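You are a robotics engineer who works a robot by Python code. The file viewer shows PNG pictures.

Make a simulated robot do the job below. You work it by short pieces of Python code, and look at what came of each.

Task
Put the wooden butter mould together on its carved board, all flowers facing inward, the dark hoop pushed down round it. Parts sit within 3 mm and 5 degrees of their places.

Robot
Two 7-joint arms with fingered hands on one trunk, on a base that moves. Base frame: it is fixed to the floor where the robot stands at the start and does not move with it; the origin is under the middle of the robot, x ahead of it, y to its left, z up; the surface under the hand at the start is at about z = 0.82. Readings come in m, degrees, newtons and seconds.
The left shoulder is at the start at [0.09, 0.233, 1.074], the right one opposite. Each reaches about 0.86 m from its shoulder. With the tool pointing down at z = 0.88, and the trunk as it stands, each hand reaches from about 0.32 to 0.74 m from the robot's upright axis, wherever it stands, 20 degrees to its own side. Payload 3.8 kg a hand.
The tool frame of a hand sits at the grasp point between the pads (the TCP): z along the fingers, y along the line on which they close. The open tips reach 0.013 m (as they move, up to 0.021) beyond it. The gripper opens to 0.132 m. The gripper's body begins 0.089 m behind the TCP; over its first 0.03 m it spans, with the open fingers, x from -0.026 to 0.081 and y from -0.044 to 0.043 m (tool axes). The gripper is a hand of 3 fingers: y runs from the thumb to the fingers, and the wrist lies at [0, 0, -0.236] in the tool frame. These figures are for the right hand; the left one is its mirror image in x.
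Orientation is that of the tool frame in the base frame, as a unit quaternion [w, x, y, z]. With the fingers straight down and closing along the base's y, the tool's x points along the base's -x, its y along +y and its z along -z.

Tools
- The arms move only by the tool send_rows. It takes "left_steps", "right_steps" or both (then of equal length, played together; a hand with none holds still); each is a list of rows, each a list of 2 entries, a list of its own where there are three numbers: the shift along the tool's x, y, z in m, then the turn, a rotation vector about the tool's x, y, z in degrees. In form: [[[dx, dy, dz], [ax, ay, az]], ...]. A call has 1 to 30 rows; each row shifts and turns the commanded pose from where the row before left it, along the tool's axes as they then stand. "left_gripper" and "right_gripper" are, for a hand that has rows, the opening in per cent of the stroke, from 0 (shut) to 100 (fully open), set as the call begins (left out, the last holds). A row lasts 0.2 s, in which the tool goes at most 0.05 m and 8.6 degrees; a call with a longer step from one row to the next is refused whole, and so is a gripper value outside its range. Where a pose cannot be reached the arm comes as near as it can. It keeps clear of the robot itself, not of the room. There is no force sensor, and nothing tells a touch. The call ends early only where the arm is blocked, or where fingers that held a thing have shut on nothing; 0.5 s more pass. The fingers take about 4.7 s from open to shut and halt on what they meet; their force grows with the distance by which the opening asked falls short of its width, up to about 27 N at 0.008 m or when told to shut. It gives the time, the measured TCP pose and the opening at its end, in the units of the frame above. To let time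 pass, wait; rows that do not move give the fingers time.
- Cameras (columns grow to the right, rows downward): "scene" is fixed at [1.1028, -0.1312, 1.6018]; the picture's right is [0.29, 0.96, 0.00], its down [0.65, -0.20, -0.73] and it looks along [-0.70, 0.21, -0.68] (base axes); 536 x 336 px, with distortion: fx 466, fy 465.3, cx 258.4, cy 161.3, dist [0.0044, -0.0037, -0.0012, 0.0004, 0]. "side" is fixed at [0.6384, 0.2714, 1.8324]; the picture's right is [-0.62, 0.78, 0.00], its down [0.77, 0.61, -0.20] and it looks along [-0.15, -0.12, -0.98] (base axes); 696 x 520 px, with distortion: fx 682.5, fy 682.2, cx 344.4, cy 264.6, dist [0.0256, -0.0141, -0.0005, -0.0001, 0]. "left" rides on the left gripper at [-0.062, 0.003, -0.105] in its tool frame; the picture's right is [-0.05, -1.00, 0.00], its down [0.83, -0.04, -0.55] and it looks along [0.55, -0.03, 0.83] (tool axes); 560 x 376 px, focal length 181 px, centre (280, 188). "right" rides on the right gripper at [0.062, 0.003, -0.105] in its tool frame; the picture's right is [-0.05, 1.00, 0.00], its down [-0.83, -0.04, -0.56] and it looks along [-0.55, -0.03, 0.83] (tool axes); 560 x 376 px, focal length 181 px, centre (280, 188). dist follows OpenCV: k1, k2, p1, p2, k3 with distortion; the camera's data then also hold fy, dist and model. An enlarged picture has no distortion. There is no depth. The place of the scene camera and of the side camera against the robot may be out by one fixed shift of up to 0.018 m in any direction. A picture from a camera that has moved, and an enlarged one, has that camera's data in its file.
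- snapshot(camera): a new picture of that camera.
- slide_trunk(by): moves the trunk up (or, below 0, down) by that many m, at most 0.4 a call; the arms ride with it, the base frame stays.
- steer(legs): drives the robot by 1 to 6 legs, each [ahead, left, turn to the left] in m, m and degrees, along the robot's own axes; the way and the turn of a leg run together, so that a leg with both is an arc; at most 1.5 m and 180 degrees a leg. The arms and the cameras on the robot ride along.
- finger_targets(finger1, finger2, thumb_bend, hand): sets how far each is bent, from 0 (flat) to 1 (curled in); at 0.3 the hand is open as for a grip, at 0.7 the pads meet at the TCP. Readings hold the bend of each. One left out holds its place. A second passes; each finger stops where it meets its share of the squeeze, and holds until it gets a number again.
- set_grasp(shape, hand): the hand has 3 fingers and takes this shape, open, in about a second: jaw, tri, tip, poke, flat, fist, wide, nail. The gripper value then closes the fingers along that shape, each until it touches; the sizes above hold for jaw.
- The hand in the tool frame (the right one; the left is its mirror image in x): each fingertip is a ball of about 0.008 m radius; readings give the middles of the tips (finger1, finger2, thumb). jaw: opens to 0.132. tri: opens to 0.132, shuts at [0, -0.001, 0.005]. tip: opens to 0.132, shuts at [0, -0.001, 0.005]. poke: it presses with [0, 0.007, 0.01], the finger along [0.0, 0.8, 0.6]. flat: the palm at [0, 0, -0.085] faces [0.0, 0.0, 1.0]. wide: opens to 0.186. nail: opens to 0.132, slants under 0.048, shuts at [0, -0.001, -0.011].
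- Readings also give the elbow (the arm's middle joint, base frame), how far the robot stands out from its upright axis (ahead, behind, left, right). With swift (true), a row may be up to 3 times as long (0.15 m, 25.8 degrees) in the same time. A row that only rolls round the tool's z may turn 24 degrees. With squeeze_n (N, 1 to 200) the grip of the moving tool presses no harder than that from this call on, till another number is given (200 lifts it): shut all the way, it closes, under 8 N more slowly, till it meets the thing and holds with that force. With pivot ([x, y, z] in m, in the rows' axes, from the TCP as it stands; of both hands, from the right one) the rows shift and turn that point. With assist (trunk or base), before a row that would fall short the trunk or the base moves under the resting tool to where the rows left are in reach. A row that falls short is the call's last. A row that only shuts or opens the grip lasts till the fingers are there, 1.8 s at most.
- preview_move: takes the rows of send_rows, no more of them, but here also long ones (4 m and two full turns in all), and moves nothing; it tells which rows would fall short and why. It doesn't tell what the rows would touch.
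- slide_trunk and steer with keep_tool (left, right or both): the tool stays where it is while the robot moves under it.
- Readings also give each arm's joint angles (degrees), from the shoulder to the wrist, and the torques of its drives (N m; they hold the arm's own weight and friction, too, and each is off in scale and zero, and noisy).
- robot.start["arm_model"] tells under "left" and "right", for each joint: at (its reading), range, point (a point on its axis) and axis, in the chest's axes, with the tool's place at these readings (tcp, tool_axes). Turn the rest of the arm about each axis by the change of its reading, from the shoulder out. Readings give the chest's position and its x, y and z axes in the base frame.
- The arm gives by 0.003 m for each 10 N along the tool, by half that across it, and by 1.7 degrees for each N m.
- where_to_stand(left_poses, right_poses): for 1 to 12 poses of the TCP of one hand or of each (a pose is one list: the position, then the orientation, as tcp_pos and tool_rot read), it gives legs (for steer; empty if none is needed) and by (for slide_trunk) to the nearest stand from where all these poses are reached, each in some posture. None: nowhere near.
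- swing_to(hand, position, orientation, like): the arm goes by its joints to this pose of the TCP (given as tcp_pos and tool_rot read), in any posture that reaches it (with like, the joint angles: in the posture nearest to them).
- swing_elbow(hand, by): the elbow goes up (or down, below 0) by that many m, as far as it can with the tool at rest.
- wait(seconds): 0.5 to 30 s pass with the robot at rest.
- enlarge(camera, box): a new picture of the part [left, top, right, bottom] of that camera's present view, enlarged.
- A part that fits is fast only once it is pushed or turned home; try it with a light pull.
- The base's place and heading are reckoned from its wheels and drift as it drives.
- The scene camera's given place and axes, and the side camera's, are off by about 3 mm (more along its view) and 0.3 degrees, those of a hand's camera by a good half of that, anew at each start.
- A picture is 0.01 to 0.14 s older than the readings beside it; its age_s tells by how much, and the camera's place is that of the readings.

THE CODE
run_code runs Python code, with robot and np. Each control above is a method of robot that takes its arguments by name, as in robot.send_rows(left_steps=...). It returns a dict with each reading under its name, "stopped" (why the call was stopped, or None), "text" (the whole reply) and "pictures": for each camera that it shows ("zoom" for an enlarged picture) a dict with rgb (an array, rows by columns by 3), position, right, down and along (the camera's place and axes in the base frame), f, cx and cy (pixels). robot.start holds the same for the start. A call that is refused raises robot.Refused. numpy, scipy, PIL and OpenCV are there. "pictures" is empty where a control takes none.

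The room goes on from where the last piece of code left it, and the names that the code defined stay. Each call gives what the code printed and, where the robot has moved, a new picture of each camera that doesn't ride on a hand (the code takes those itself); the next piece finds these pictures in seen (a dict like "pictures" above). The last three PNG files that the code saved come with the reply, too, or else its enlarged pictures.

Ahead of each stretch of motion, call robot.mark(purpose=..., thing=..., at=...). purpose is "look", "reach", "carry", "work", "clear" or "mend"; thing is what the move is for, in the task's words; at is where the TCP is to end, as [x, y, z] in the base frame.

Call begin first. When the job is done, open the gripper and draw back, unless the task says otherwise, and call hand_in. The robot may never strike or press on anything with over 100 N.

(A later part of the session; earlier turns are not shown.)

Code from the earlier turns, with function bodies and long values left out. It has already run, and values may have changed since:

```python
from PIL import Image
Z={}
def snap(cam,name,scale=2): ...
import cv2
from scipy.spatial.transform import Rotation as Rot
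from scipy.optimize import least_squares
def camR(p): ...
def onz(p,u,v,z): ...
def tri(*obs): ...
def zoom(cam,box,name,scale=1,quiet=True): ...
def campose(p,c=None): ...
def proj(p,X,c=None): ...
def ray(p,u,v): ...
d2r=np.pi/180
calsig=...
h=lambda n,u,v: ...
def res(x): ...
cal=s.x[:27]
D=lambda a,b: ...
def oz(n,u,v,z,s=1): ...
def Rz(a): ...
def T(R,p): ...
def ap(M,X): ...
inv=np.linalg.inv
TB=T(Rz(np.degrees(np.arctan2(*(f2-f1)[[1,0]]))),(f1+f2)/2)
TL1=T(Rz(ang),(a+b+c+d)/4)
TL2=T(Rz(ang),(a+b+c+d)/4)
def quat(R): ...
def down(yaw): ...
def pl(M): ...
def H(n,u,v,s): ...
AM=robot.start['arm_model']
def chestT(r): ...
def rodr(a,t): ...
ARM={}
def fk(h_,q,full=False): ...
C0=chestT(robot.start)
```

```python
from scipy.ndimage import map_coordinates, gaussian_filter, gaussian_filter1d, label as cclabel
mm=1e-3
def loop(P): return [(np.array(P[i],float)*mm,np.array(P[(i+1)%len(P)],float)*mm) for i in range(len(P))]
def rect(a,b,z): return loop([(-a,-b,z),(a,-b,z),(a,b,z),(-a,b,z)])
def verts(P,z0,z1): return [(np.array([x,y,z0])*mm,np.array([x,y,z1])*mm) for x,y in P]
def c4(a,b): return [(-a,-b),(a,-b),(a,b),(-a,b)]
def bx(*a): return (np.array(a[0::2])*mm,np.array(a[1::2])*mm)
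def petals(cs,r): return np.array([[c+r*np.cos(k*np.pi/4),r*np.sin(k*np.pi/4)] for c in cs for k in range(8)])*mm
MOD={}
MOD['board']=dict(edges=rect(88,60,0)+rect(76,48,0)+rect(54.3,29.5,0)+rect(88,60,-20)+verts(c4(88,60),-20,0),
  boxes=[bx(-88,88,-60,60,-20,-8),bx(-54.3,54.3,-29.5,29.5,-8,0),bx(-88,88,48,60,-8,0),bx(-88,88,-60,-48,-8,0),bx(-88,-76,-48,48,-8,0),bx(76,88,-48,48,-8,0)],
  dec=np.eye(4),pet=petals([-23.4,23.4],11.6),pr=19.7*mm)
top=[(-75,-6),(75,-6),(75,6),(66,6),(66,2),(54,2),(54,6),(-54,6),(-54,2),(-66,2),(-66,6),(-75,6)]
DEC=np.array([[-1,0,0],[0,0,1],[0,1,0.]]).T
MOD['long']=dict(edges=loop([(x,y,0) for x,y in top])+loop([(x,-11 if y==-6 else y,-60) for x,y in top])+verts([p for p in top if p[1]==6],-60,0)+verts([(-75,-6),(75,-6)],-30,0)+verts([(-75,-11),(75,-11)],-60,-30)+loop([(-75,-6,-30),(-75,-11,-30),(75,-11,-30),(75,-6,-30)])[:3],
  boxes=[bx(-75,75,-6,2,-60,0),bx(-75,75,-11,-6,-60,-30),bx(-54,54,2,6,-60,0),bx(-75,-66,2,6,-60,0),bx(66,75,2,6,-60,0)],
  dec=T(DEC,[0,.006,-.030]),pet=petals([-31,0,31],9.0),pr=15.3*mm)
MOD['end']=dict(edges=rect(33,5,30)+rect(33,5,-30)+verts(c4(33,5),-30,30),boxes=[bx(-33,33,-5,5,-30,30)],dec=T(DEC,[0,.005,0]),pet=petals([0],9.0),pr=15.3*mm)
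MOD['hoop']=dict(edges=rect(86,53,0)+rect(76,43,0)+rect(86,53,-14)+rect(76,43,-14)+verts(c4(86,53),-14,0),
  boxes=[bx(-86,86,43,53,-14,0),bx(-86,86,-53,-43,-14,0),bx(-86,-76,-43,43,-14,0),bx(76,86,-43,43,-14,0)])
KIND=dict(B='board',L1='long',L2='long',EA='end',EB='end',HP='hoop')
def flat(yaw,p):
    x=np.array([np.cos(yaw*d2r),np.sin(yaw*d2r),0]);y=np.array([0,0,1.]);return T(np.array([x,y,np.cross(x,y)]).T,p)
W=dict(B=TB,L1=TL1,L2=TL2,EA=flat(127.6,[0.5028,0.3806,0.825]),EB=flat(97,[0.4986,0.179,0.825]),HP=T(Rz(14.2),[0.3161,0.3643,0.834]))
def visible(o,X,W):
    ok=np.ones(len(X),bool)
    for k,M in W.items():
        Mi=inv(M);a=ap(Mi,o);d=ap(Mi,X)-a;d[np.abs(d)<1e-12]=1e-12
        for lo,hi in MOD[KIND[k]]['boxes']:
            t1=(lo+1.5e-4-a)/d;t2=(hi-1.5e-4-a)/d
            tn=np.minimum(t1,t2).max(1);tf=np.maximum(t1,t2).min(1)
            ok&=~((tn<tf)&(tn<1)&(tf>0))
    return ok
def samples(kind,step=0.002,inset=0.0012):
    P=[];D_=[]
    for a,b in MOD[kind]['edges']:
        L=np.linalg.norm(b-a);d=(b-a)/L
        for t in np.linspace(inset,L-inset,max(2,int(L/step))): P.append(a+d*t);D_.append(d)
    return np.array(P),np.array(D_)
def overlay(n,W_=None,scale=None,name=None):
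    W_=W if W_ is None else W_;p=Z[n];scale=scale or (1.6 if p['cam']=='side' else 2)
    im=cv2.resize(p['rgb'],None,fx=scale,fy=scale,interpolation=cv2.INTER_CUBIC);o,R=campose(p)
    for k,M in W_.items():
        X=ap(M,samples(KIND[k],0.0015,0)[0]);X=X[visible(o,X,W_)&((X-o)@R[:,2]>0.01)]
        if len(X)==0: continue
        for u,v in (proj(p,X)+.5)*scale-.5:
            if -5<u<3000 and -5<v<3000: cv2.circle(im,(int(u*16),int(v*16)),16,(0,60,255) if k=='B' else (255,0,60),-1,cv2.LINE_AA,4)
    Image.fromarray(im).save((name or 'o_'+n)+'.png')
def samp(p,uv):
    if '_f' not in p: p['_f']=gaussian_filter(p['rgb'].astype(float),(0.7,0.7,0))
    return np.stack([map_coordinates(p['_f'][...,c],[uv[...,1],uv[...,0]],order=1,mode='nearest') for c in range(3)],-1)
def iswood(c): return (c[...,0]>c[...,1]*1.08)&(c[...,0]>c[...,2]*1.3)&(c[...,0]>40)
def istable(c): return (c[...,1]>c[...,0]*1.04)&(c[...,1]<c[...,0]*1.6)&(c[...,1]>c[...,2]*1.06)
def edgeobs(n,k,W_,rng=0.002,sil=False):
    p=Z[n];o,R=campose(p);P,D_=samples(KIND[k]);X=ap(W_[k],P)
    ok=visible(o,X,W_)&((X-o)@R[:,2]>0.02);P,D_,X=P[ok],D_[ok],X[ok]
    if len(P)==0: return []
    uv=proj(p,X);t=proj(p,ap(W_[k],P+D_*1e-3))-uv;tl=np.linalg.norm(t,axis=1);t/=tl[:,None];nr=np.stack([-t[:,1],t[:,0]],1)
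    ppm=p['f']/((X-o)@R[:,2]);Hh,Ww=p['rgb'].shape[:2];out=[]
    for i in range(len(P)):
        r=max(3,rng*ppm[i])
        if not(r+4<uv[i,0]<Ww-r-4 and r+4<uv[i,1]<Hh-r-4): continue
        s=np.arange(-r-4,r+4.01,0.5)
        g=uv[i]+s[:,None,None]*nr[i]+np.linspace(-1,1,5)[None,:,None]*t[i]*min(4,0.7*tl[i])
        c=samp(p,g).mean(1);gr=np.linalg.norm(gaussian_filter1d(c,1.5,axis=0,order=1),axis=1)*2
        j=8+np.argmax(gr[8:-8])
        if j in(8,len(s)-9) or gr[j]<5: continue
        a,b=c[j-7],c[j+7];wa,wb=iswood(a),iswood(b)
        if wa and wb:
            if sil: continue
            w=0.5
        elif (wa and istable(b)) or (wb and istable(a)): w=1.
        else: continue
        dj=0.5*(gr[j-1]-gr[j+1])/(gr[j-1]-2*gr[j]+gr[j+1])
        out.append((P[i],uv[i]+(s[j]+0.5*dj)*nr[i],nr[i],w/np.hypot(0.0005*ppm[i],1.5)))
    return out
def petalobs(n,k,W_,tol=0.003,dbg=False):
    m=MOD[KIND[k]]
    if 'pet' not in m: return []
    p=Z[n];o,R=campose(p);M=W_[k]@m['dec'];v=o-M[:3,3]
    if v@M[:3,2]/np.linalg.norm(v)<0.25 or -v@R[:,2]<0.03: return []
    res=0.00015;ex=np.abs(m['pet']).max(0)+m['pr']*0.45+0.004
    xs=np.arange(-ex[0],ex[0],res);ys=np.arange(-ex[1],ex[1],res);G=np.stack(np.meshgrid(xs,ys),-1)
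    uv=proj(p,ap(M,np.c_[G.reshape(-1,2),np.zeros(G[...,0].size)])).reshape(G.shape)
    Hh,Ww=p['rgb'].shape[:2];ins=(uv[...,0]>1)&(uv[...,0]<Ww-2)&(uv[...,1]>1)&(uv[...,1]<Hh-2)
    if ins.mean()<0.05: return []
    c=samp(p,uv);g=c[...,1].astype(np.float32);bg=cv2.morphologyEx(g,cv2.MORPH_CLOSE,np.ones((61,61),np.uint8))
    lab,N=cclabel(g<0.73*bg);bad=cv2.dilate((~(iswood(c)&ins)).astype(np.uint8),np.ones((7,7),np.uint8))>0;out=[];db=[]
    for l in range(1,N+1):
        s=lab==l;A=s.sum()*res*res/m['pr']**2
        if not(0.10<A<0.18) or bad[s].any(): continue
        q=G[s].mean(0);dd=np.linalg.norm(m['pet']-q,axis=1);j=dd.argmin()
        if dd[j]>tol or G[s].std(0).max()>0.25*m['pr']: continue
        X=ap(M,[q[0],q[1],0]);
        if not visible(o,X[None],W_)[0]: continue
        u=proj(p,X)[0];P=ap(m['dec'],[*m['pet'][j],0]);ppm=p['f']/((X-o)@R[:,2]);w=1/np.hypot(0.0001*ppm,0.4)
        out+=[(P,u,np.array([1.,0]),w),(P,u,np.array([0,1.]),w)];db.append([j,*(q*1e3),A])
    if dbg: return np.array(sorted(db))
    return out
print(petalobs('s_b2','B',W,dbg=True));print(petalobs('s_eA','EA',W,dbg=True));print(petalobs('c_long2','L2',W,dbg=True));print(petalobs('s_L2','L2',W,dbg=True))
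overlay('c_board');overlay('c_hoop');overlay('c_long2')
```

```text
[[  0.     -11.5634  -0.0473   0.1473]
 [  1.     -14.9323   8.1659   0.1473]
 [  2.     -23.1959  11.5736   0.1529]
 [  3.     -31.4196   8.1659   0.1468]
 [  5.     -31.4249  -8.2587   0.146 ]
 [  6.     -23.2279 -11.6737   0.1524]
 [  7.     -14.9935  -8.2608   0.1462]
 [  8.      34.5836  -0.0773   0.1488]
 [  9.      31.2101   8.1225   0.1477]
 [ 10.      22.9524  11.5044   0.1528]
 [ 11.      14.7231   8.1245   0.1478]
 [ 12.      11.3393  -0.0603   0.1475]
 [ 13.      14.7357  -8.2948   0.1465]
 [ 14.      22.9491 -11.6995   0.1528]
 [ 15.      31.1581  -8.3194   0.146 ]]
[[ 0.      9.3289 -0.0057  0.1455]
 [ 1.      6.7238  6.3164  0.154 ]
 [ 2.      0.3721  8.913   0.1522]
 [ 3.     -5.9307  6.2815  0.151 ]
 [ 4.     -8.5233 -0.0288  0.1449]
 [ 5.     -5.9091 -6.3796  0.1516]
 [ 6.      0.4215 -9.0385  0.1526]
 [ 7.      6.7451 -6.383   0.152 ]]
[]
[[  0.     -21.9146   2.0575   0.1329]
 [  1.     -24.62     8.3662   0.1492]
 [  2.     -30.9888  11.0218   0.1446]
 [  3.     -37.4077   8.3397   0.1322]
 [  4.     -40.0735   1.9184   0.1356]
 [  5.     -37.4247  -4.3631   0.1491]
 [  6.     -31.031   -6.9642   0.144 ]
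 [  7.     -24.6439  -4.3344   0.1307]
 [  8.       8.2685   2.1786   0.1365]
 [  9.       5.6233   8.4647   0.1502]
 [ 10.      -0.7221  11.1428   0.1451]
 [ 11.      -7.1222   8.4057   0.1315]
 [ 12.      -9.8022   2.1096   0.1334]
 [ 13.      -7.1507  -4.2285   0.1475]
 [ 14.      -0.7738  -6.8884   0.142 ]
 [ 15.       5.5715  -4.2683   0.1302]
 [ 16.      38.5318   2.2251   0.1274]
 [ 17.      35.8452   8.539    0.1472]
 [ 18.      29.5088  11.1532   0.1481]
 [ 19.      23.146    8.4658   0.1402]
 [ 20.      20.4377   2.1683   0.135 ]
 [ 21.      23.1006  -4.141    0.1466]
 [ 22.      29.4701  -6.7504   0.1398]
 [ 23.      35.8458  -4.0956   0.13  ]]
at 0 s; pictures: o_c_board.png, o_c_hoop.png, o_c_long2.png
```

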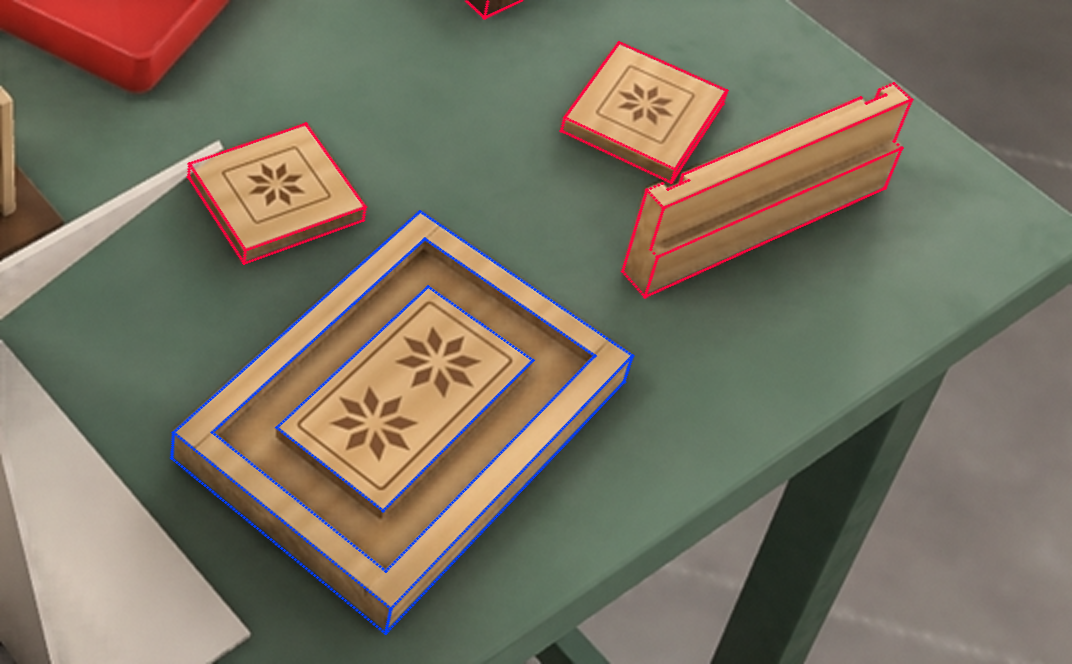

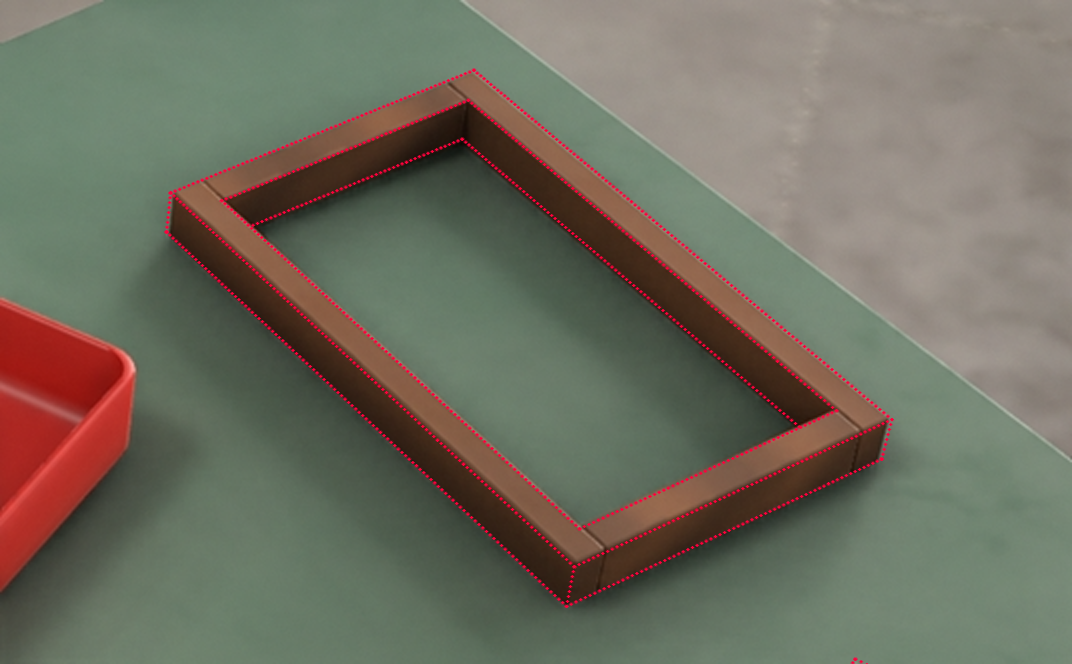

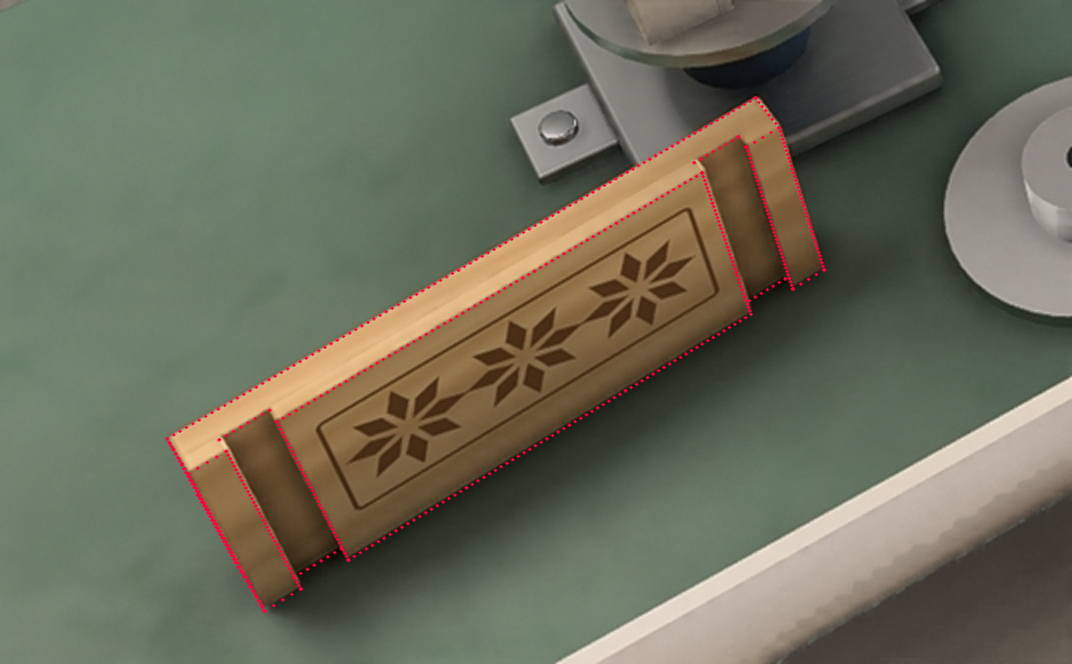

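```python
MOD['board']['pet']=petals([-23.08,23.08],11.62)
MOD['long']['pet']=petals([-30.26,0,30.26],9.0)
MOD['long']['dec']=T(DEC,[0,.006,-.026])
for n,k in [('c_long2','L2'),('s_L2','L2'),('r_eA','L1'),('l_eA','L1'),('c_b1','B'),('c_eB','EB'),('s_eB','EB'),('c_L1','EA'),('r_eA','EA')]:
    d=petalobs(n,k,W,dbg=True)
    if len(d): print(n,k,len(d),(d[:,1:3]-MOD[KIND[k]]['pet'][d[:,0].astype(int)]*1e3).mean(0))
def dT(x): return T(Rot.from_rotvec(x[3:6]).as_matrix(),x[:3])
def pert(M,x): return T(Rot.from_rotvec(x[3:6]).as_matrix()@M[:3,:3],M[:3,3]+x[:3])
def pack(o): return [np.array([a[i] for a in o]) for i in range(4)]
def getobs(n,k,W_,rng,sil=False):
    e=edgeobs(n,k,W_,rng,sil);pt=petalobs(n,k,W_)
    fe=min(1,np.sqrt(30/max(len(e),1)));fp=min(1,np.sqrt(16/max(len(pt),1)))
    o=e+pt
    return (pack(o)+[np.r_[[fe]*len(e),[fp]*len(pt)]]) if len(o)>=5 else None
def robust(r): return np.sign(r)*np.sqrt(2.25*np.log1p(r*r/2.25))
def ores(n,M,ob,c=None):
    P,uv,nr,w,f=ob
    return robust(((proj(Z[n],ap(M,P),c)-uv)*nr).sum(1)*w)*f
ZT=0.820
def bundle(pairs,iters=(0.002,0.001),dec=True):
    global cal,ZT
    keys=sorted({k for n,k in pairs})
    for rng in iters:
        obs=[(n,k,getobs(n,k,W,rng)) for n,k in pairs];obs=[o for o in obs if o[2] is not None]
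        def un(x): return {k:pert(W[k],np.r_[x[28+3*i:30+3*i],x[27],0,0,x[30+3*i]]) for i,k in enumerate(keys)}
        def f(x):
            Wn=un(x);return np.concatenate([x[:27]/calsig]+[ores(n,Wn[k],ob,x[:27]) for n,k,ob in obs])
        s=least_squares(f,np.r_[cal,np.zeros(1+3*len(keys))],x_scale=1e-3,max_nfev=30)
        cal=s.x[:27];W.update(un(s.x));ZT+=s.x[27]
    sd=np.sqrt(np.diag(inv(s.jac.T@s.jac)))
    print('ZT',ZT,sd[27],'cost',s.cost);print(cal[:3],cal[3:].reshape(4,6))
    for i,k in enumerate(keys): print(k,W[k][:3,3],yawof(W[k]),sd[28+3*i:31+3*i])
    return s,obs
def yawof(M,ax=0): return round(float(np.degrees(np.arctan2(M[1,ax],M[0,ax]))),2)
P0=[('s_board','B'),('s_b1','B'),('s_b2','B'),('c_b1','B'),('c_b2','B'),('l_eB','B'),('s_eA','EA'),('c_long1','EA'),('l_eA','EA'),('r_eA','EA'),('s_eB','EB'),('c_eB','EB'),('l_eB','EB'),('r_eA','EB'),
 ('s_L1','L1'),('c_L1','L1'),('l_eA','L1'),('r_eA','L1'),('s_L2','L2'),('c_long2','L2'),('s_hoop','HP'),('c_hoop','HP'),('l_hp','HP'),('r_L2','L2')]
zoom('left',[240,120,360,215],'l_hp',2);zoom('right',[105,140,215,215],'r_L2',2)
for e in (0,0.0003,0.0006,0.0009):
    MOD['board']['dec']=T(np.eye(3),[0,0,e]);MOD['long']['dec']=T(DEC,[0,.006+e,-.026]);MOD['end']['dec']=T(DEC,[0,.005+e,0])
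    print('decal',e);s,obs=bundle(P0)
```

```text
c_long2 L2 24 [ 0.4556 -0.9511]
s_L2 L2 24 [-0.7649 -1.8892]
r_eA L1 24 [-0.6967 -1.3685]
c_b1 B 13 [0.4429 0.263 ]
c_eB EB 8 [-0.0127 -0.3118]
s_eB EB 8 [ 0.0631 -0.0994]
c_L1 EA 8 [ 0.312  -0.2049]
r_eA EA 8 [0.1766 0.2345]
decal 0
ZT 0.8211845468954931 0.0012058618345530691 cost 96.04986936105587
[0.0055 0.0155 0.0037] [[ 0.0002 -0.0004  0.0003  0.003  -0.0005 -0.0033]
 [ 0.0012  0.0001 -0.0019 -0.0003  0.0013  0.0017]
 [-0.0003 -0.0001  0.0007 -0.0008 -0.0005  0.0019]
 [-0.0007  0.0001 -0.0005 -0.0044 -0.0006 -0.0006]]
B [0.6378 0.1867 0.8412] 118.42 [0.001  0.0009 0.0015]
EA [0.5036 0.3804 0.8262] 127.79 [0.0011 0.0009 0.003 ]
EB [0.4994 0.1788 0.8262] 96.98 [0.001  0.0009 0.0031]
HP [0.3161 0.3643 0.8352] 14.22 [0.0011 0.0009 0.0033]
L1 [0.5839 0.3973 0.8812] 99.9 [0.0011 0.0009 0.0021]
L2 [ 0.5331 -0.2698  0.8812] -66.44 [0.0012 0.0009 0.0019]
decal 0.0003
ZT 0.8210286409611193 0.0012028482265347723 cost 78.34100644723033
[0.0049 0.0151 0.0038] [[ 0.0002 -0.0007  0.0002  0.0019 -0.0006 -0.0034]
 [ 0.0015  0.0003 -0.0021 -0.0006  0.0016  0.0013]
 [-0.0004 -0.0002  0.0007 -0.0009  0.0001  0.0021]
 [-0.0008  0.0001 -0.0007 -0.0045 -0.0008 -0.0003]]
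B [0.6379 0.1866 0.841 ] 118.43 [0.001  0.0009 0.0015]
EA [0.5037 0.3804 0.826 ] 127.8 [0.0011 0.0009 0.003 ]
EB [0.4995 0.1787 0.826 ] 97.0 [0.001  0.0009 0.0031]
HP [0.3161 0.3642 0.835 ] 14.22 [0.0011 0.0009 0.0033]
L1 [0.5838 0.3973 0.881 ] 99.9 [0.0011 0.0009 0.002 ]
L2 [ 0.5329 -0.2699  0.881 ] -66.44 [0.0012 0.0009 0.0019]
decal 0.0006
ZT 0.8206066776384824 0.0012022066617584798 cost 70.15066902876129
[0.0047 0.0147 0.0037] [[-0.     -0.0009  0.0003  0.0015 -0.0002 -0.0034]
 [ 0.0017  0.0002 -0.0018 -0.0007  0.0017  0.001 ]
 [-0.0004 -0.0002  0.0009 -0.0009  0.0001  0.002 ]
 [-0.0007  0.0002 -0.0007 -0.003  -0.0011 -0.0002]]
B [0.6376 0.1866 0.8406] 118.44 [0.001  0.0009 0.0015]
EA [0.5035 0.3803 0.8256] 127.8 [0.0011 0.0009 0.003 ]
EB [0.4993 0.1787 0.8256] 97.01 [0.001  0.0009 0.0031]
HP [0.3158 0.3642 0.8346] 14.22 [0.0011 0.0009 0.0033]
L1 [0.5837 0.3972 0.8806] 99.91 [0.0011 0.0009 0.002 ]
L2 [ 0.5325 -0.27    0.8806] -66.43 [0.0012 0.0009 0.0019]
decal 0.0009
ZT 0.8201281574711295 0.0012037353558116528 cost 78.64560280591462
[0.0048 0.0142 0.0034] [[-0.0004 -0.0009  0.0005  0.0015  0.0008 -0.0036]
 [ 0.0019  0.     -0.0011 -0.0006  0.0019  0.0007]
 [-0.0003 -0.0001  0.0012 -0.0009 -0.0001  0.0019]
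 [-0.0006  0.0003 -0.0005 -0.0012 -0.0014 -0.0001]]
B [0.6374 0.1866 0.8401] 118.45 [0.001  0.0009 0.0015]
EA [0.5032 0.3803 0.8251] 127.79 [0.0011 0.0009 0.003 ]
EB [0.499  0.1787 0.8251] 97.02 [0.001  0.0009 0.0031]
HP [0.3154 0.3642 0.8341] 14.22 [0.0011 0.0009 0.0033]
L1 [0.5836 0.3972 0.8801] 99.91 [0.0011 0.0009 0.002 ]
L2 [ 0.532  -0.27    0.8801] -66.42 [0.0012 0.0009 0.0019]
at 0 s; pictures: l_hp.png, r_L2.png
```

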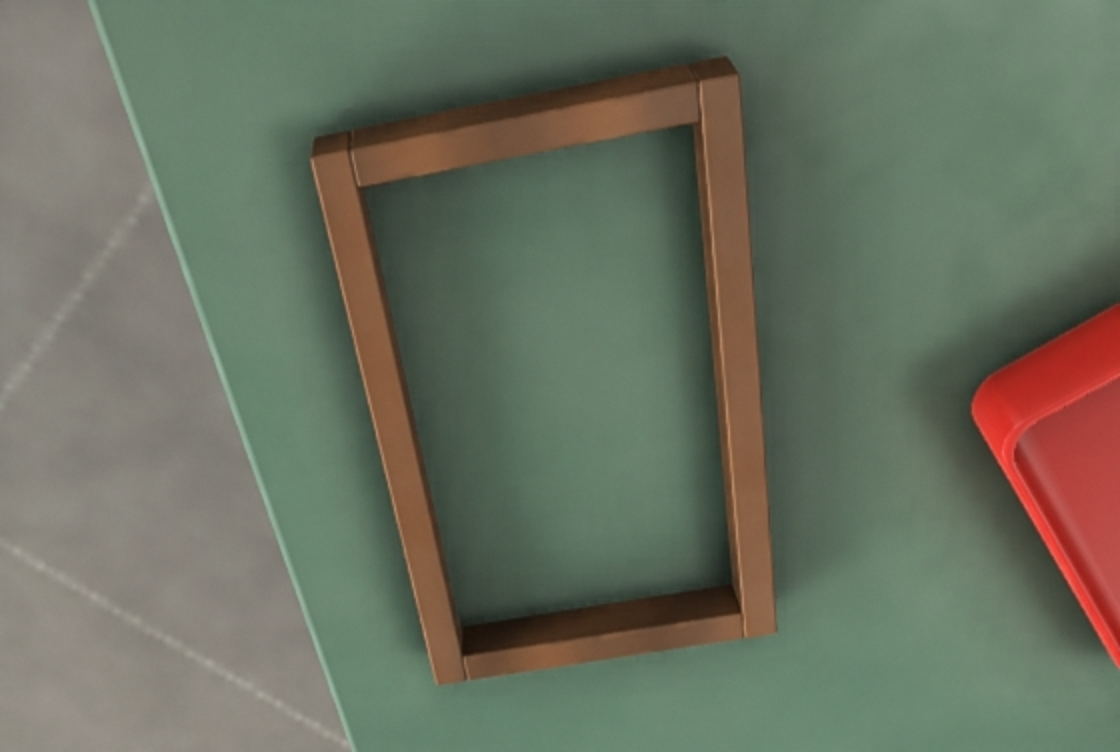

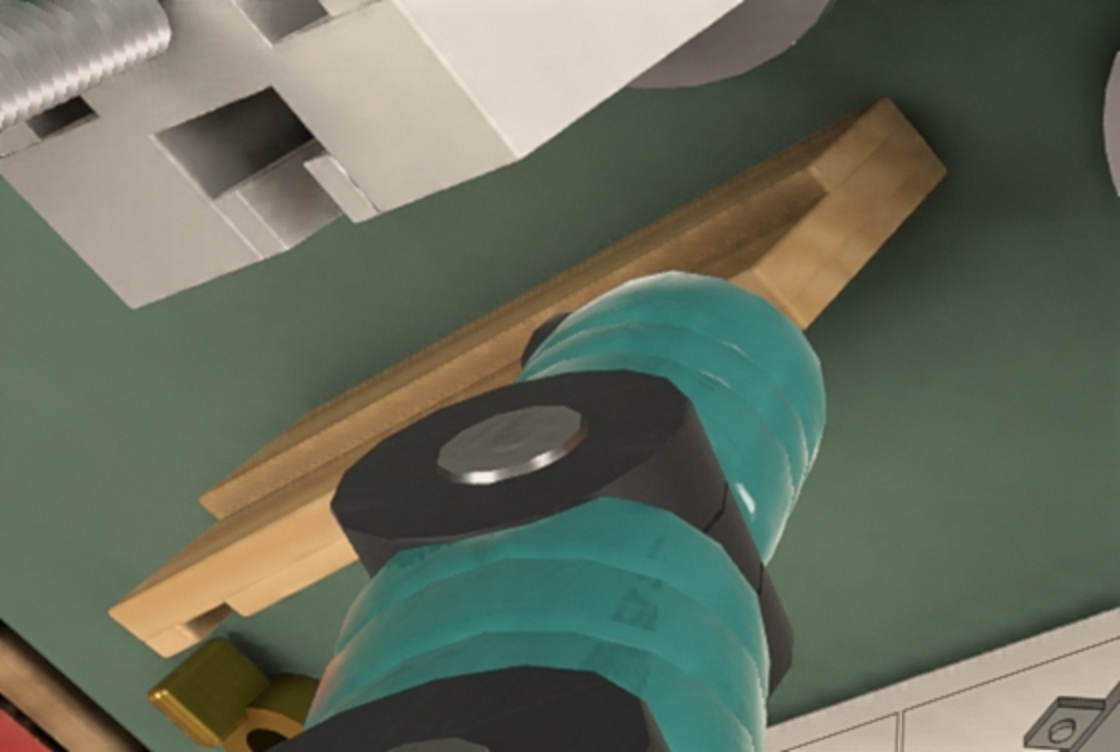

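```python
e=0.0006
MOD['board']['dec']=T(np.eye(3),[0,0,e]);MOD['long']['dec']=T(DEC,[0,.006+e,-.026]);MOD['end']['dec']=T(DEC,[0,.005+e,0])
s,obs=bundle(P0)
def meas(r,h_):
    w,x,y,z=r[h_+'_tool_rot'];return T(Rot.from_quat([x,y,z,w]).as_matrix(),r[h_+'_tcp_pos'])
LAST=robot.start
CMD={h_:meas(LAST,h_) for h_ in ('left','right')}
def rv(R): return Rot.from_matrix(R).as_rotvec(degrees=True)
def lerp(A,B,t): return T(A[:3,:3]@Rot.from_rotvec(t*rv(A[:3,:3].T@B[:3,:3]),degrees=True).as_matrix(),A[:3,3]+t*(B[:3,3]-A[:3,3]))
def sh(M,d): return T(M[:3,:3],M[:3,3]+np.array(d,float))
def up(M,z): return sh(M,[0,0,z])
def cost(A,B,v,w): return max(np.linalg.norm(B[:3,3]-A[:3,3])/v,np.linalg.norm(rv(A[:3,:3].T@B[:3,:3]))/w)
def dense(wp,blend=0.035):
    out=[wp[0]];cur=wp[0]
    for i in range(1,len(wp)):
        if i<len(wp)-1:
            l0=np.linalg.norm(wp[i][:3,3]-wp[i-1][:3,3])+1e-9;l1=np.linalg.norm(wp[i][:3,3]-wp[i+1][:3,3])+1e-9
            a=lerp(wp[i],wp[i-1],min(.45,blend/l0));b=lerp(wp[i],wp[i+1],min(.45,blend/l1))
            out+=[lerp(cur,a,t) for t in np.linspace(0,1,12)[1:]]
            out+=[lerp(lerp(a,wp[i],t),lerp(wp[i],b,t),t) for t in np.linspace(0,1,12)[1:]];cur=b
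        else: out+=[lerp(cur,wp[i],t) for t in np.linspace(0,1,12)[1:]]
    return out
def prof(n):
    k=min(2,n//2);v=np.ones(n)
    for i in range(k): v[i]=v[-1-i]=(i+1)/(k+1)
    return np.cumsum(v)/v.sum(),v.sum()/v.max()
def plan(ways,v=0.035,w=8.0,n=None,blend=0.035,start=None):
    start=start or CMD
    D_={h_:dense([start[h_]]+list(wp),blend) for h_,wp in ways.items()}
    S={h_:np.r_[0,np.cumsum([cost(a,b,v,w)+1e-9 for a,b in zip(d[:-1],d[1:])])] for h_,d in D_.items()}
    L=max(s[-1] for s in S.values());m=n or 1
    while prof(m)[1]<L: m+=1
    out={}
    for h_,d in D_.items():
        idx=np.interp(prof(m)[0]*S[h_][-1],S[h_],np.arange(len(d)))
        out[h_]=[lerp(d[min(int(i),len(d)-2)],d[min(int(i),len(d)-2)+1],i-min(int(i),len(d)-2)) for i in idx]
    return out
def torows(A,Ps):
    rows=[]
    for B in Ps:
        d=inv(A)@B;rows.append([[float(x) for x in d[:3,3]],[float(x) for x in rv(d[:3,:3])]]);A=B
    return rows
def preview(ways,**kw):
    kw.setdefault('v',0.06);kw.setdefault('w',16)
    P=plan(ways,**kw);print(len(list(P.values())[0]),'rows:',robot.preview_move(**{h_+'_steps':torows(CMD[h_],P[h_]) for h_ in P})['text'])
def report(hs):
    r=LAST
    print('t',r['time'],'stopped',r['stopped'],'chest',r['chest position'])
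    for h_ in hs:
        M=meas(r,h_);print(h_,M[:3,3],'err mm',(M[:3,3]-CMD[h_][:3,3])*1e3,'deg',rv(M[:3,:3]@CMD[h_][:3,:3].T).round(2),'w',r[h_+'_width'],'\n  tips',r[h_+'_fingertips'],'q',r[h_+'_joint angles'],'\n  tau',r[h_+'_joint torques'],'elbow',r[h_+'_elbow'])
def go(ways,grip={},sq=None,quiet=False,**kw):
    global LAST
    P=plan(ways,**kw);n=len(list(P.values())[0]);nc=int(np.ceil(n/30));per=int(np.ceil(n/nc))
    for i in range(0,n,per):
        a={h_+'_steps':torows(CMD[h_],P[h_][i:i+per]) for h_ in P}
        if i==0:
            a.update({h_+'_gripper':float(g) for h_,g in grip.items()})
            if sq: a['squeeze_n']=sq
        LAST=robot.send_rows(**a)
        for h_ in P: CMD[h_]=P[h_][i:i+per][-1]
        if LAST['stopped'] or 'short' in LAST['text']: print('!!',LAST['text']);report(P);raise RuntimeError('stopped')
    if not quiet: print(n,'rows');report(P)
    return LAST
Rx=lambda a:Rot.from_euler('x',a,degrees=True).as_matrix()
Ry=lambda a:Rot.from_euler('y',a,degrees=True).as_matrix()
# tool pose in the long side's frame: two fingers on the flower face, thumb outside
G_L=T(np.array([[-1,0,0],[0,1,0],[0,0,-1.]]).T,[0,0.0005,-0.007])
SLOT_FAR=T(np.eye(3),[0,-0.0362,0.052]);SLOT_NEAR=T(Rz(180),[0,0.0362,0.052])
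g=W['L1']@G_L;pf=W['B']@SLOT_FAR@G_L
preview({'left':[up(g,.09),up(g,.04),g,up(g,.06),up(pf,.05),pf]})
```

```text
ZT 0.820602380801325 0.0012022146327065502 cost 69.96540269262789
[0.0047 0.0147 0.0037] [[-0.     -0.0009  0.0003  0.0015 -0.0001 -0.0034]
 [ 0.0017  0.0002 -0.0018 -0.0007  0.0017  0.001 ]
 [-0.0004 -0.0002  0.0009 -0.0009  0.0001  0.002 ]
 [-0.0007  0.0002 -0.0007 -0.003  -0.0011 -0.0002]]
B [0.6377 0.1866 0.8406] 118.44 [0.001  0.0009 0.0015]
EA [0.5035 0.3803 0.8256] 127.8 [0.0011 0.0009 0.003 ]
EB [0.4993 0.1787 0.8256] 97.01 [0.001  0.0009 0.0031]
HP [0.3158 0.3642 0.8346] 14.23 [0.0011 0.0009 0.0033]
L1 [0.5837 0.3972 0.8806] 99.91 [0.0011 0.0009 0.002 ]
L2 [ 0.5325 -0.27    0.8806] -66.43 [0.0012 0.0009 0.0019]
15 rows: every row is in reach
left fingertips at the last pose, as now bent (base frame): [[0.598, 0.179, 0.88], [0.609, 0.158, 0.88], [0.735, 0.239, 0.881]]
at 0 s; pictures: scene, side
```

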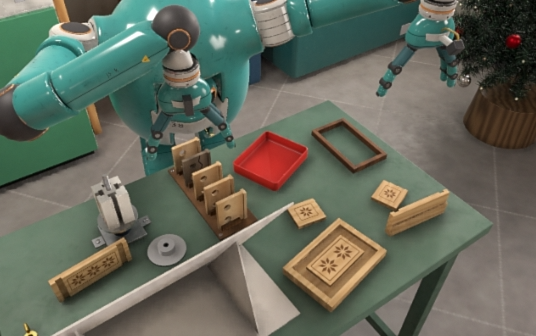

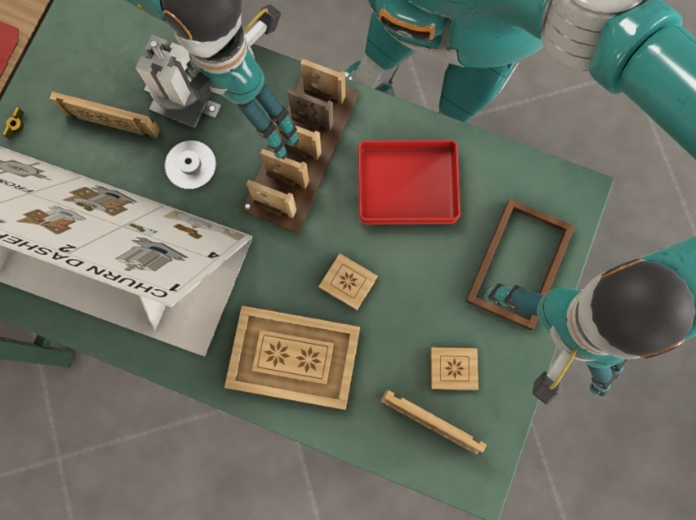

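```python
L=lambda M:[round(float(x),4) for x in M[:3,3]]
robot.mark(purpose='reach',thing='first long side of the butter mould',at=L(g))
go({'left':[up(g,.09),up(g,.04)]},grip={'left':28})
snap('left','l1')['cam']='left'
overlay('l1')
```

```text
16 rows
t 3.7 stopped None chest [0.0442, 0.0005, 1.0604]
left [0.5824 0.3971 0.9127] err mm [-0.8208 -0.058  -0.9024] deg [ 0.09 -0.07  0.23] w 0.0368 
  tips [[-0.0114, 0.026, 0.0054], [0.0116, 0.026, 0.0048], [0.0006, -0.0278, 0.0046]] q [116.6, 81.5, -83.1, 76.5, -77.4, 91.0, 31.2] 
  tau [13.47, 4.67, 5.12, -0.9, 0.09, 0.09, 0.06] elbow [0.2935, 0.4776, 1.1381]
at 4 s; pictures: scene, side, l1.png, o_l1.png
```

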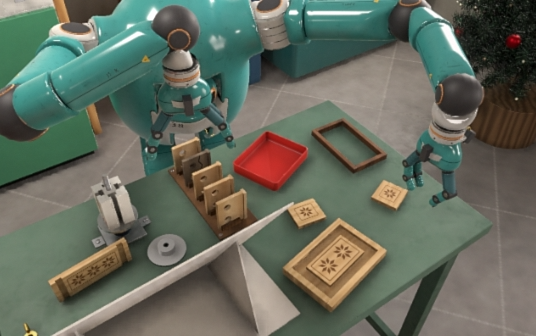

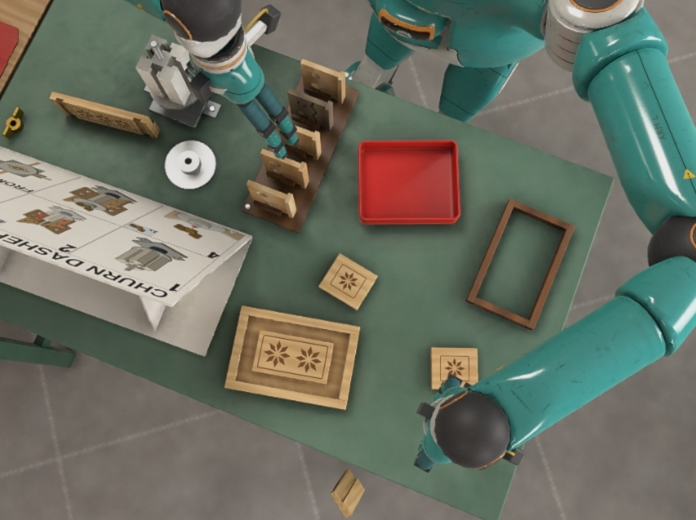

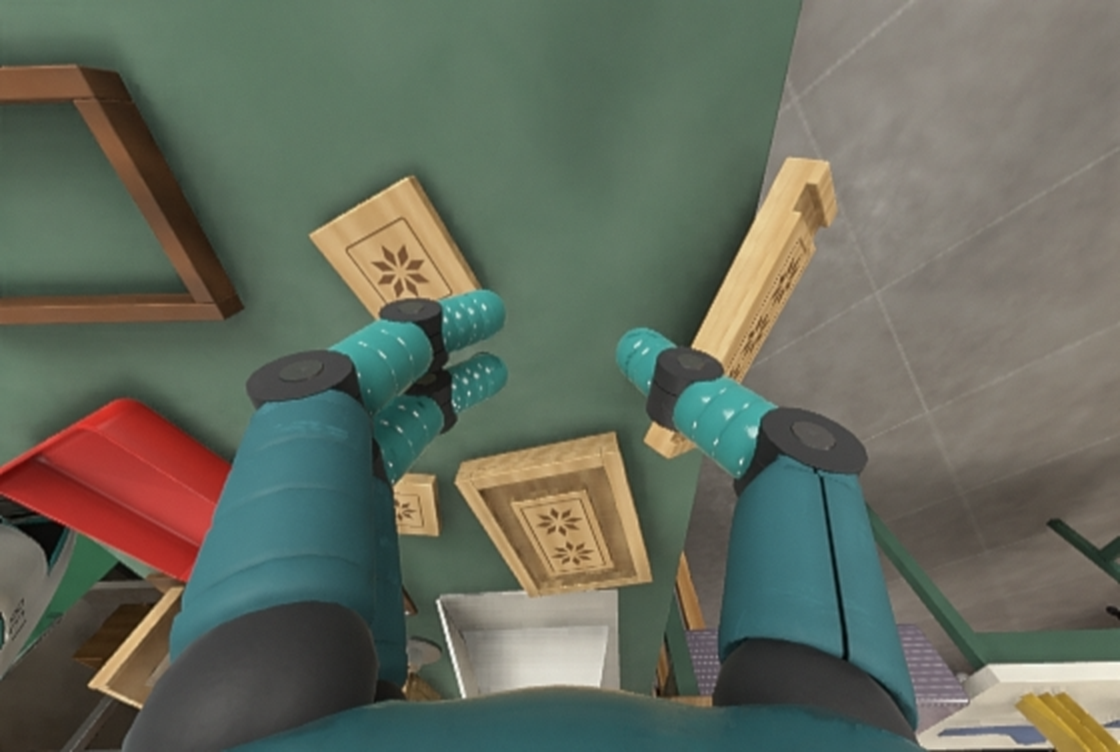

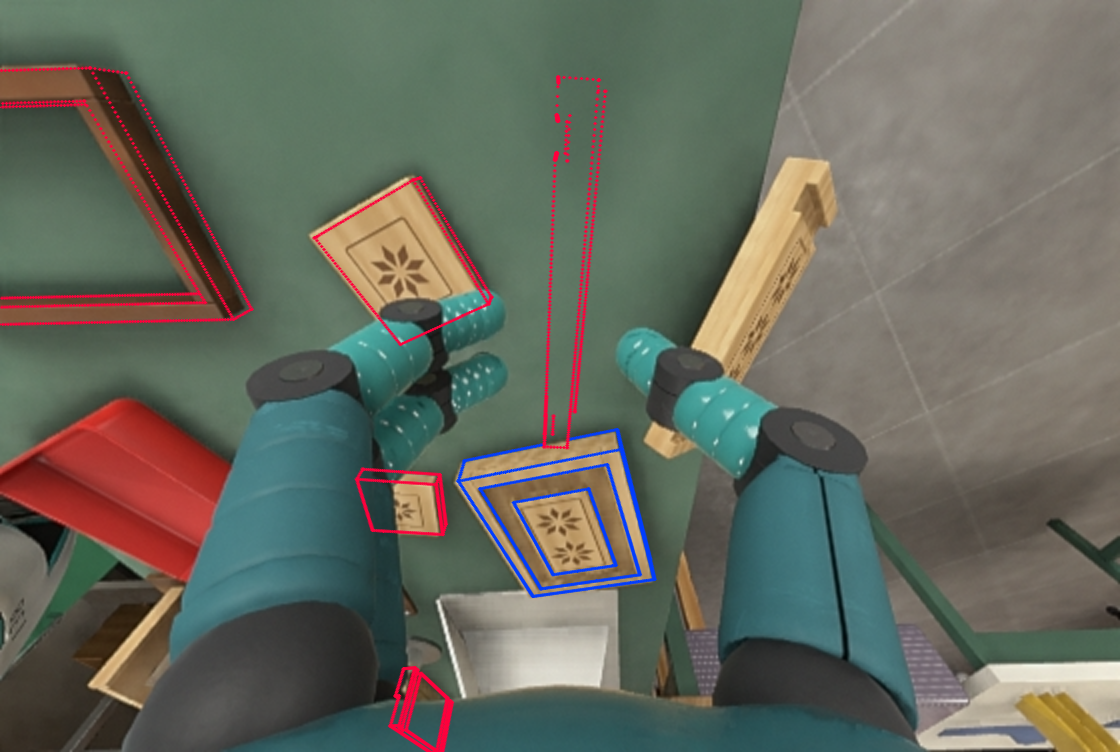

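```python
print(LAST['text'])
print(LAST['pictures'].keys())
for k,p in LAST['pictures'].items():
    p['cam']=k;Z['m1_'+k]=p
a=Image.fromarray(LAST['pictures']['scene']['rgb']).resize((1072,672),Image.LANCZOS);a.save('m1_scene.png')
a=Image.fromarray(LAST['pictures']['side']['rgb']).resize((1044,780),Image.LANCZOS);a.save('m1_side.png')
def snap(cam,name,scale=2):
    r=robot.snapshot(camera=cam)
    p=r['pictures'][cam]; Z[name]=p;p['cam']=cam
    im=Image.fromarray(p['rgb']); im=im.resize((int(im.width*scale),int(im.height*scale)),Image.LANCZOS); im.save(name+'.png')
    return p
import time;time.sleep(2)
snap('side','s2',1.5)
```

```text
time: 3.7
left_tcp_pos: [0.5824, 0.3971, 0.9127]
left_tool_rot: [-0.001, 0.767, -0.642, 0.0]
left_width: 0.0368
left_shape: jaw
left_bend: [0.59, 0.59, 0.59]
left_fingertips: [[-0.0114, 0.026, 0.0054], [0.0116, 0.026, 0.0048], [0.0006, -0.0278, 0.0046]]
left_joint angles: [116.6, 81.5, -83.1, 76.5, -77.4, 91.0, 31.2]
left_joint torques: [13.47, 4.67, 5.12, -0.9, 0.09, 0.09, 0.06]
left_elbow: [0.2935, 0.4776, 1.1381]
right_tcp_pos: [0.4379, -0.0431, 1.0259]
right_tool_rot: [0.0, 0.001, 1.0, 0.0]
right_width: 0.1318
right_shape: jaw
right_bend: [0.3, 0.3, 0.3]
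right_fingertips: [[0.012, 0.0734, 0.0051], [-0.0118, 0.0737, 0.0051], [0.0, -0.0757, 0.0041]]
right_joint angles: [121.2, 45.3, -50.5, 101.1, 105.1, -114.2, -2.0]
right_joint torques: [10.11, 2.67, 7.66, -1.0, -0.11, 0.17, -0.1]
right_elbow: [0.3991, -0.3087, 1.1371]
left joints allow a turn about the tool's z of: [200.0, -140.0]
trunk travel left (down, up): [-0.363, 0.118]
robot x, y, heading: [0.0018, -0.0002, 0.1]
stands out: [0.65, 0.28, 0.547, 0.377]
chest position: [0.0442, 0.0005, 1.0604]
chest axes: [[0.8833, 0.0, -0.4688], [0.0, 1.0, 0.0], [0.4688, 0.0, 0.8833]]
dict_keys([])
Traceback (most recent call last):
  File "code19", line 6, in <module>
    a=Image.fromarray(LAST['pictures']['scene']['rgb']).resize((1072,672),Image.LANCZOS);a.save('m1_scene.png')
                      ~~~~~~~~~~~~~~~~^^^^^^^^^
KeyError: 'scene'
at 4 s; pictures: none, as the robot has not moved
```

```python
for k,p in seen.items():
    p['cam']=k;Z['m1_'+k]=p
def snap(cam,name,scale=2):
    r=robot.snapshot(camera=cam)
    p=r['pictures'][cam]; Z[name]=p;p['cam']=cam
    im=Image.fromarray(p['rgb']); im=im.resize((int(im.width*scale),int(im.height*scale)),Image.LANCZOS); im.save(name+'.png')
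    return p
snap('side','s2',1.5);snap('scene','c2');snap('left','l2')
```

```text
at 5 s; pictures: s2.png, c2.png, l2.png
```

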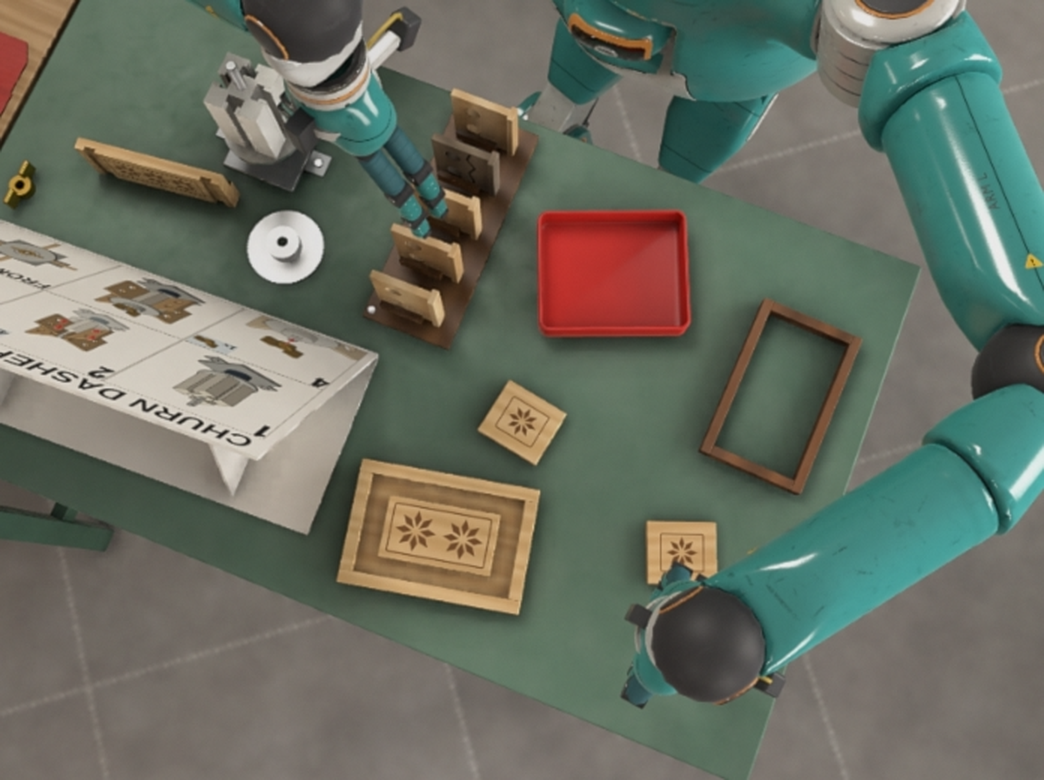

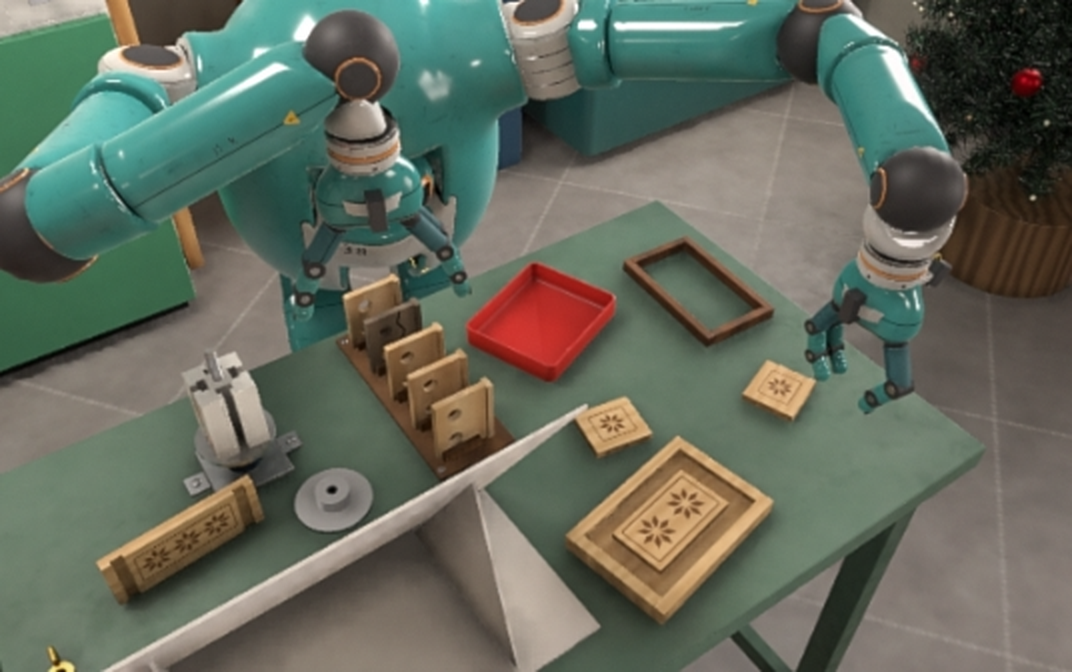

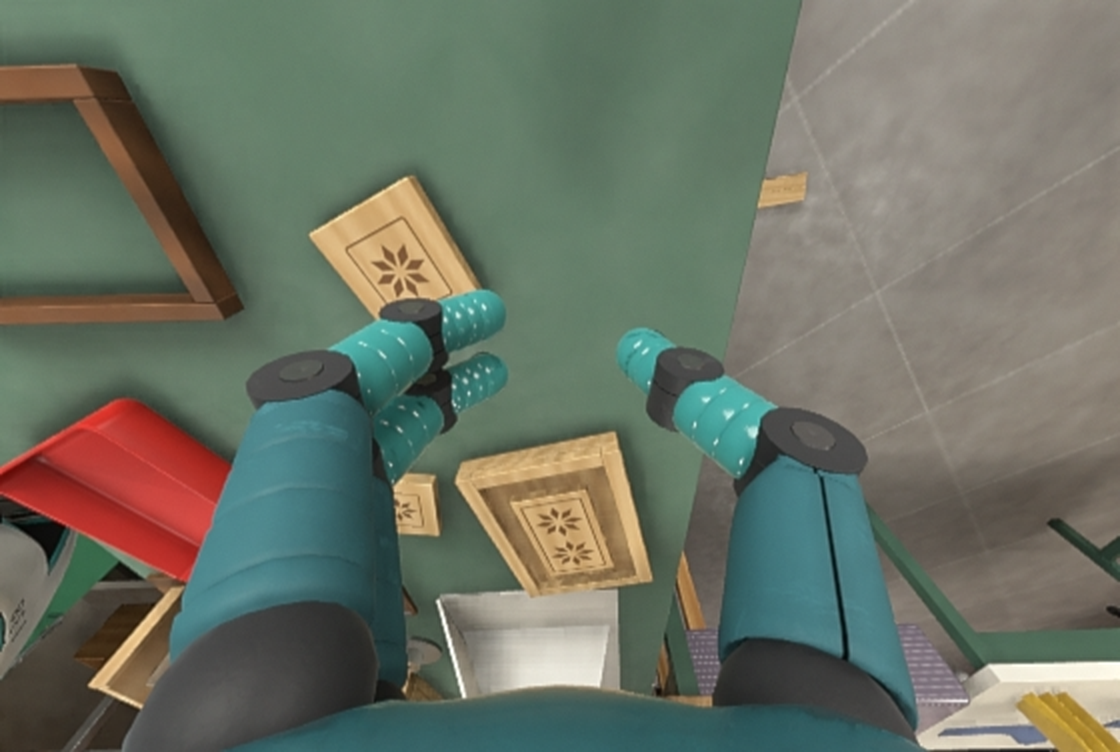

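```python
zoom('left',[345,64,439,127],'l2_floor',2)
print(onz(Z['l2'],785/2,190/2,0.01))
zoom('left',[330,200,560,376],'l2_far',2)
zoom('left',[340,0,560,260],'l2_far2',2)
print('pot',onz(Z['c2'],1010/2,295/2,0),onz(Z['c2'],945/2,265/2,0))
print('box',onz(Z['c2'],590/2,155/2,0),onz(Z['c2'],790/2,85/2,0))
print('other table foot',onz(Z['s2'],110/1.5,545/1.5,0))
for u,v in [(1120,0),(1120,300),(1120,500),(1050,520),(980,650),(900,630),(700,630),(810,0)]: print((u,v),onz(Z['l2'],u/2,v/2,0))
print('l0')
for u,v in [(65,185),(0,110),(0,207),(220,355),(130,400),(0,0),(390,0),(80,370),(490,540)]: print((u,v),onz(Z['l0'],u/2,v/2,0))
```

```text
[1.142  0.4692 0.01  ]
pot [-0.2652  1.6479  0.    ] [-0.4202  1.5608  0.    ]
box [-1.2078  0.8282  0.    ] [-1.4225  1.647   0.    ]
other table foot [ 1.0122 -0.3427  0.    ]
(1120, 0) [1.6102 0.9237 0.    ]
(1120, 300) [2.2806 0.4287 0.    ]
(1120, 500) [ 3.2622 -0.296   0.    ]
(1050, 520) [ 3.0997 -0.4803  0.    ]
(980, 650) [ 4.024  -1.7619  0.    ]
(900, 630) [ 3.2636 -1.6178  0.    ]
(700, 630) [ 2.022  -1.9001  0.    ]
(810, 0) [1.0063 0.7854 0.    ]
l0
(65, 185) [0.3087 1.8482 0.    ]
(0, 110) [0.4822 1.8951 0.    ]
(0, 207) [0.2378 2.0837 0.    ]
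(220, 355) [-0.254   1.6666  0.    ]
(130, 400) [-0.4926  2.136   0.    ]
(0, 0) [0.6968 1.7293 0.    ]
(390, 0) [0.7439 0.8264 0.    ]
(80, 370) [-0.3513  2.2409  0.    ]
(490, 540) [-1.4119  0.7141  0.    ]
at 5 s; pictures: l2_floor.png, l2_far.png, l2_far2.png
```

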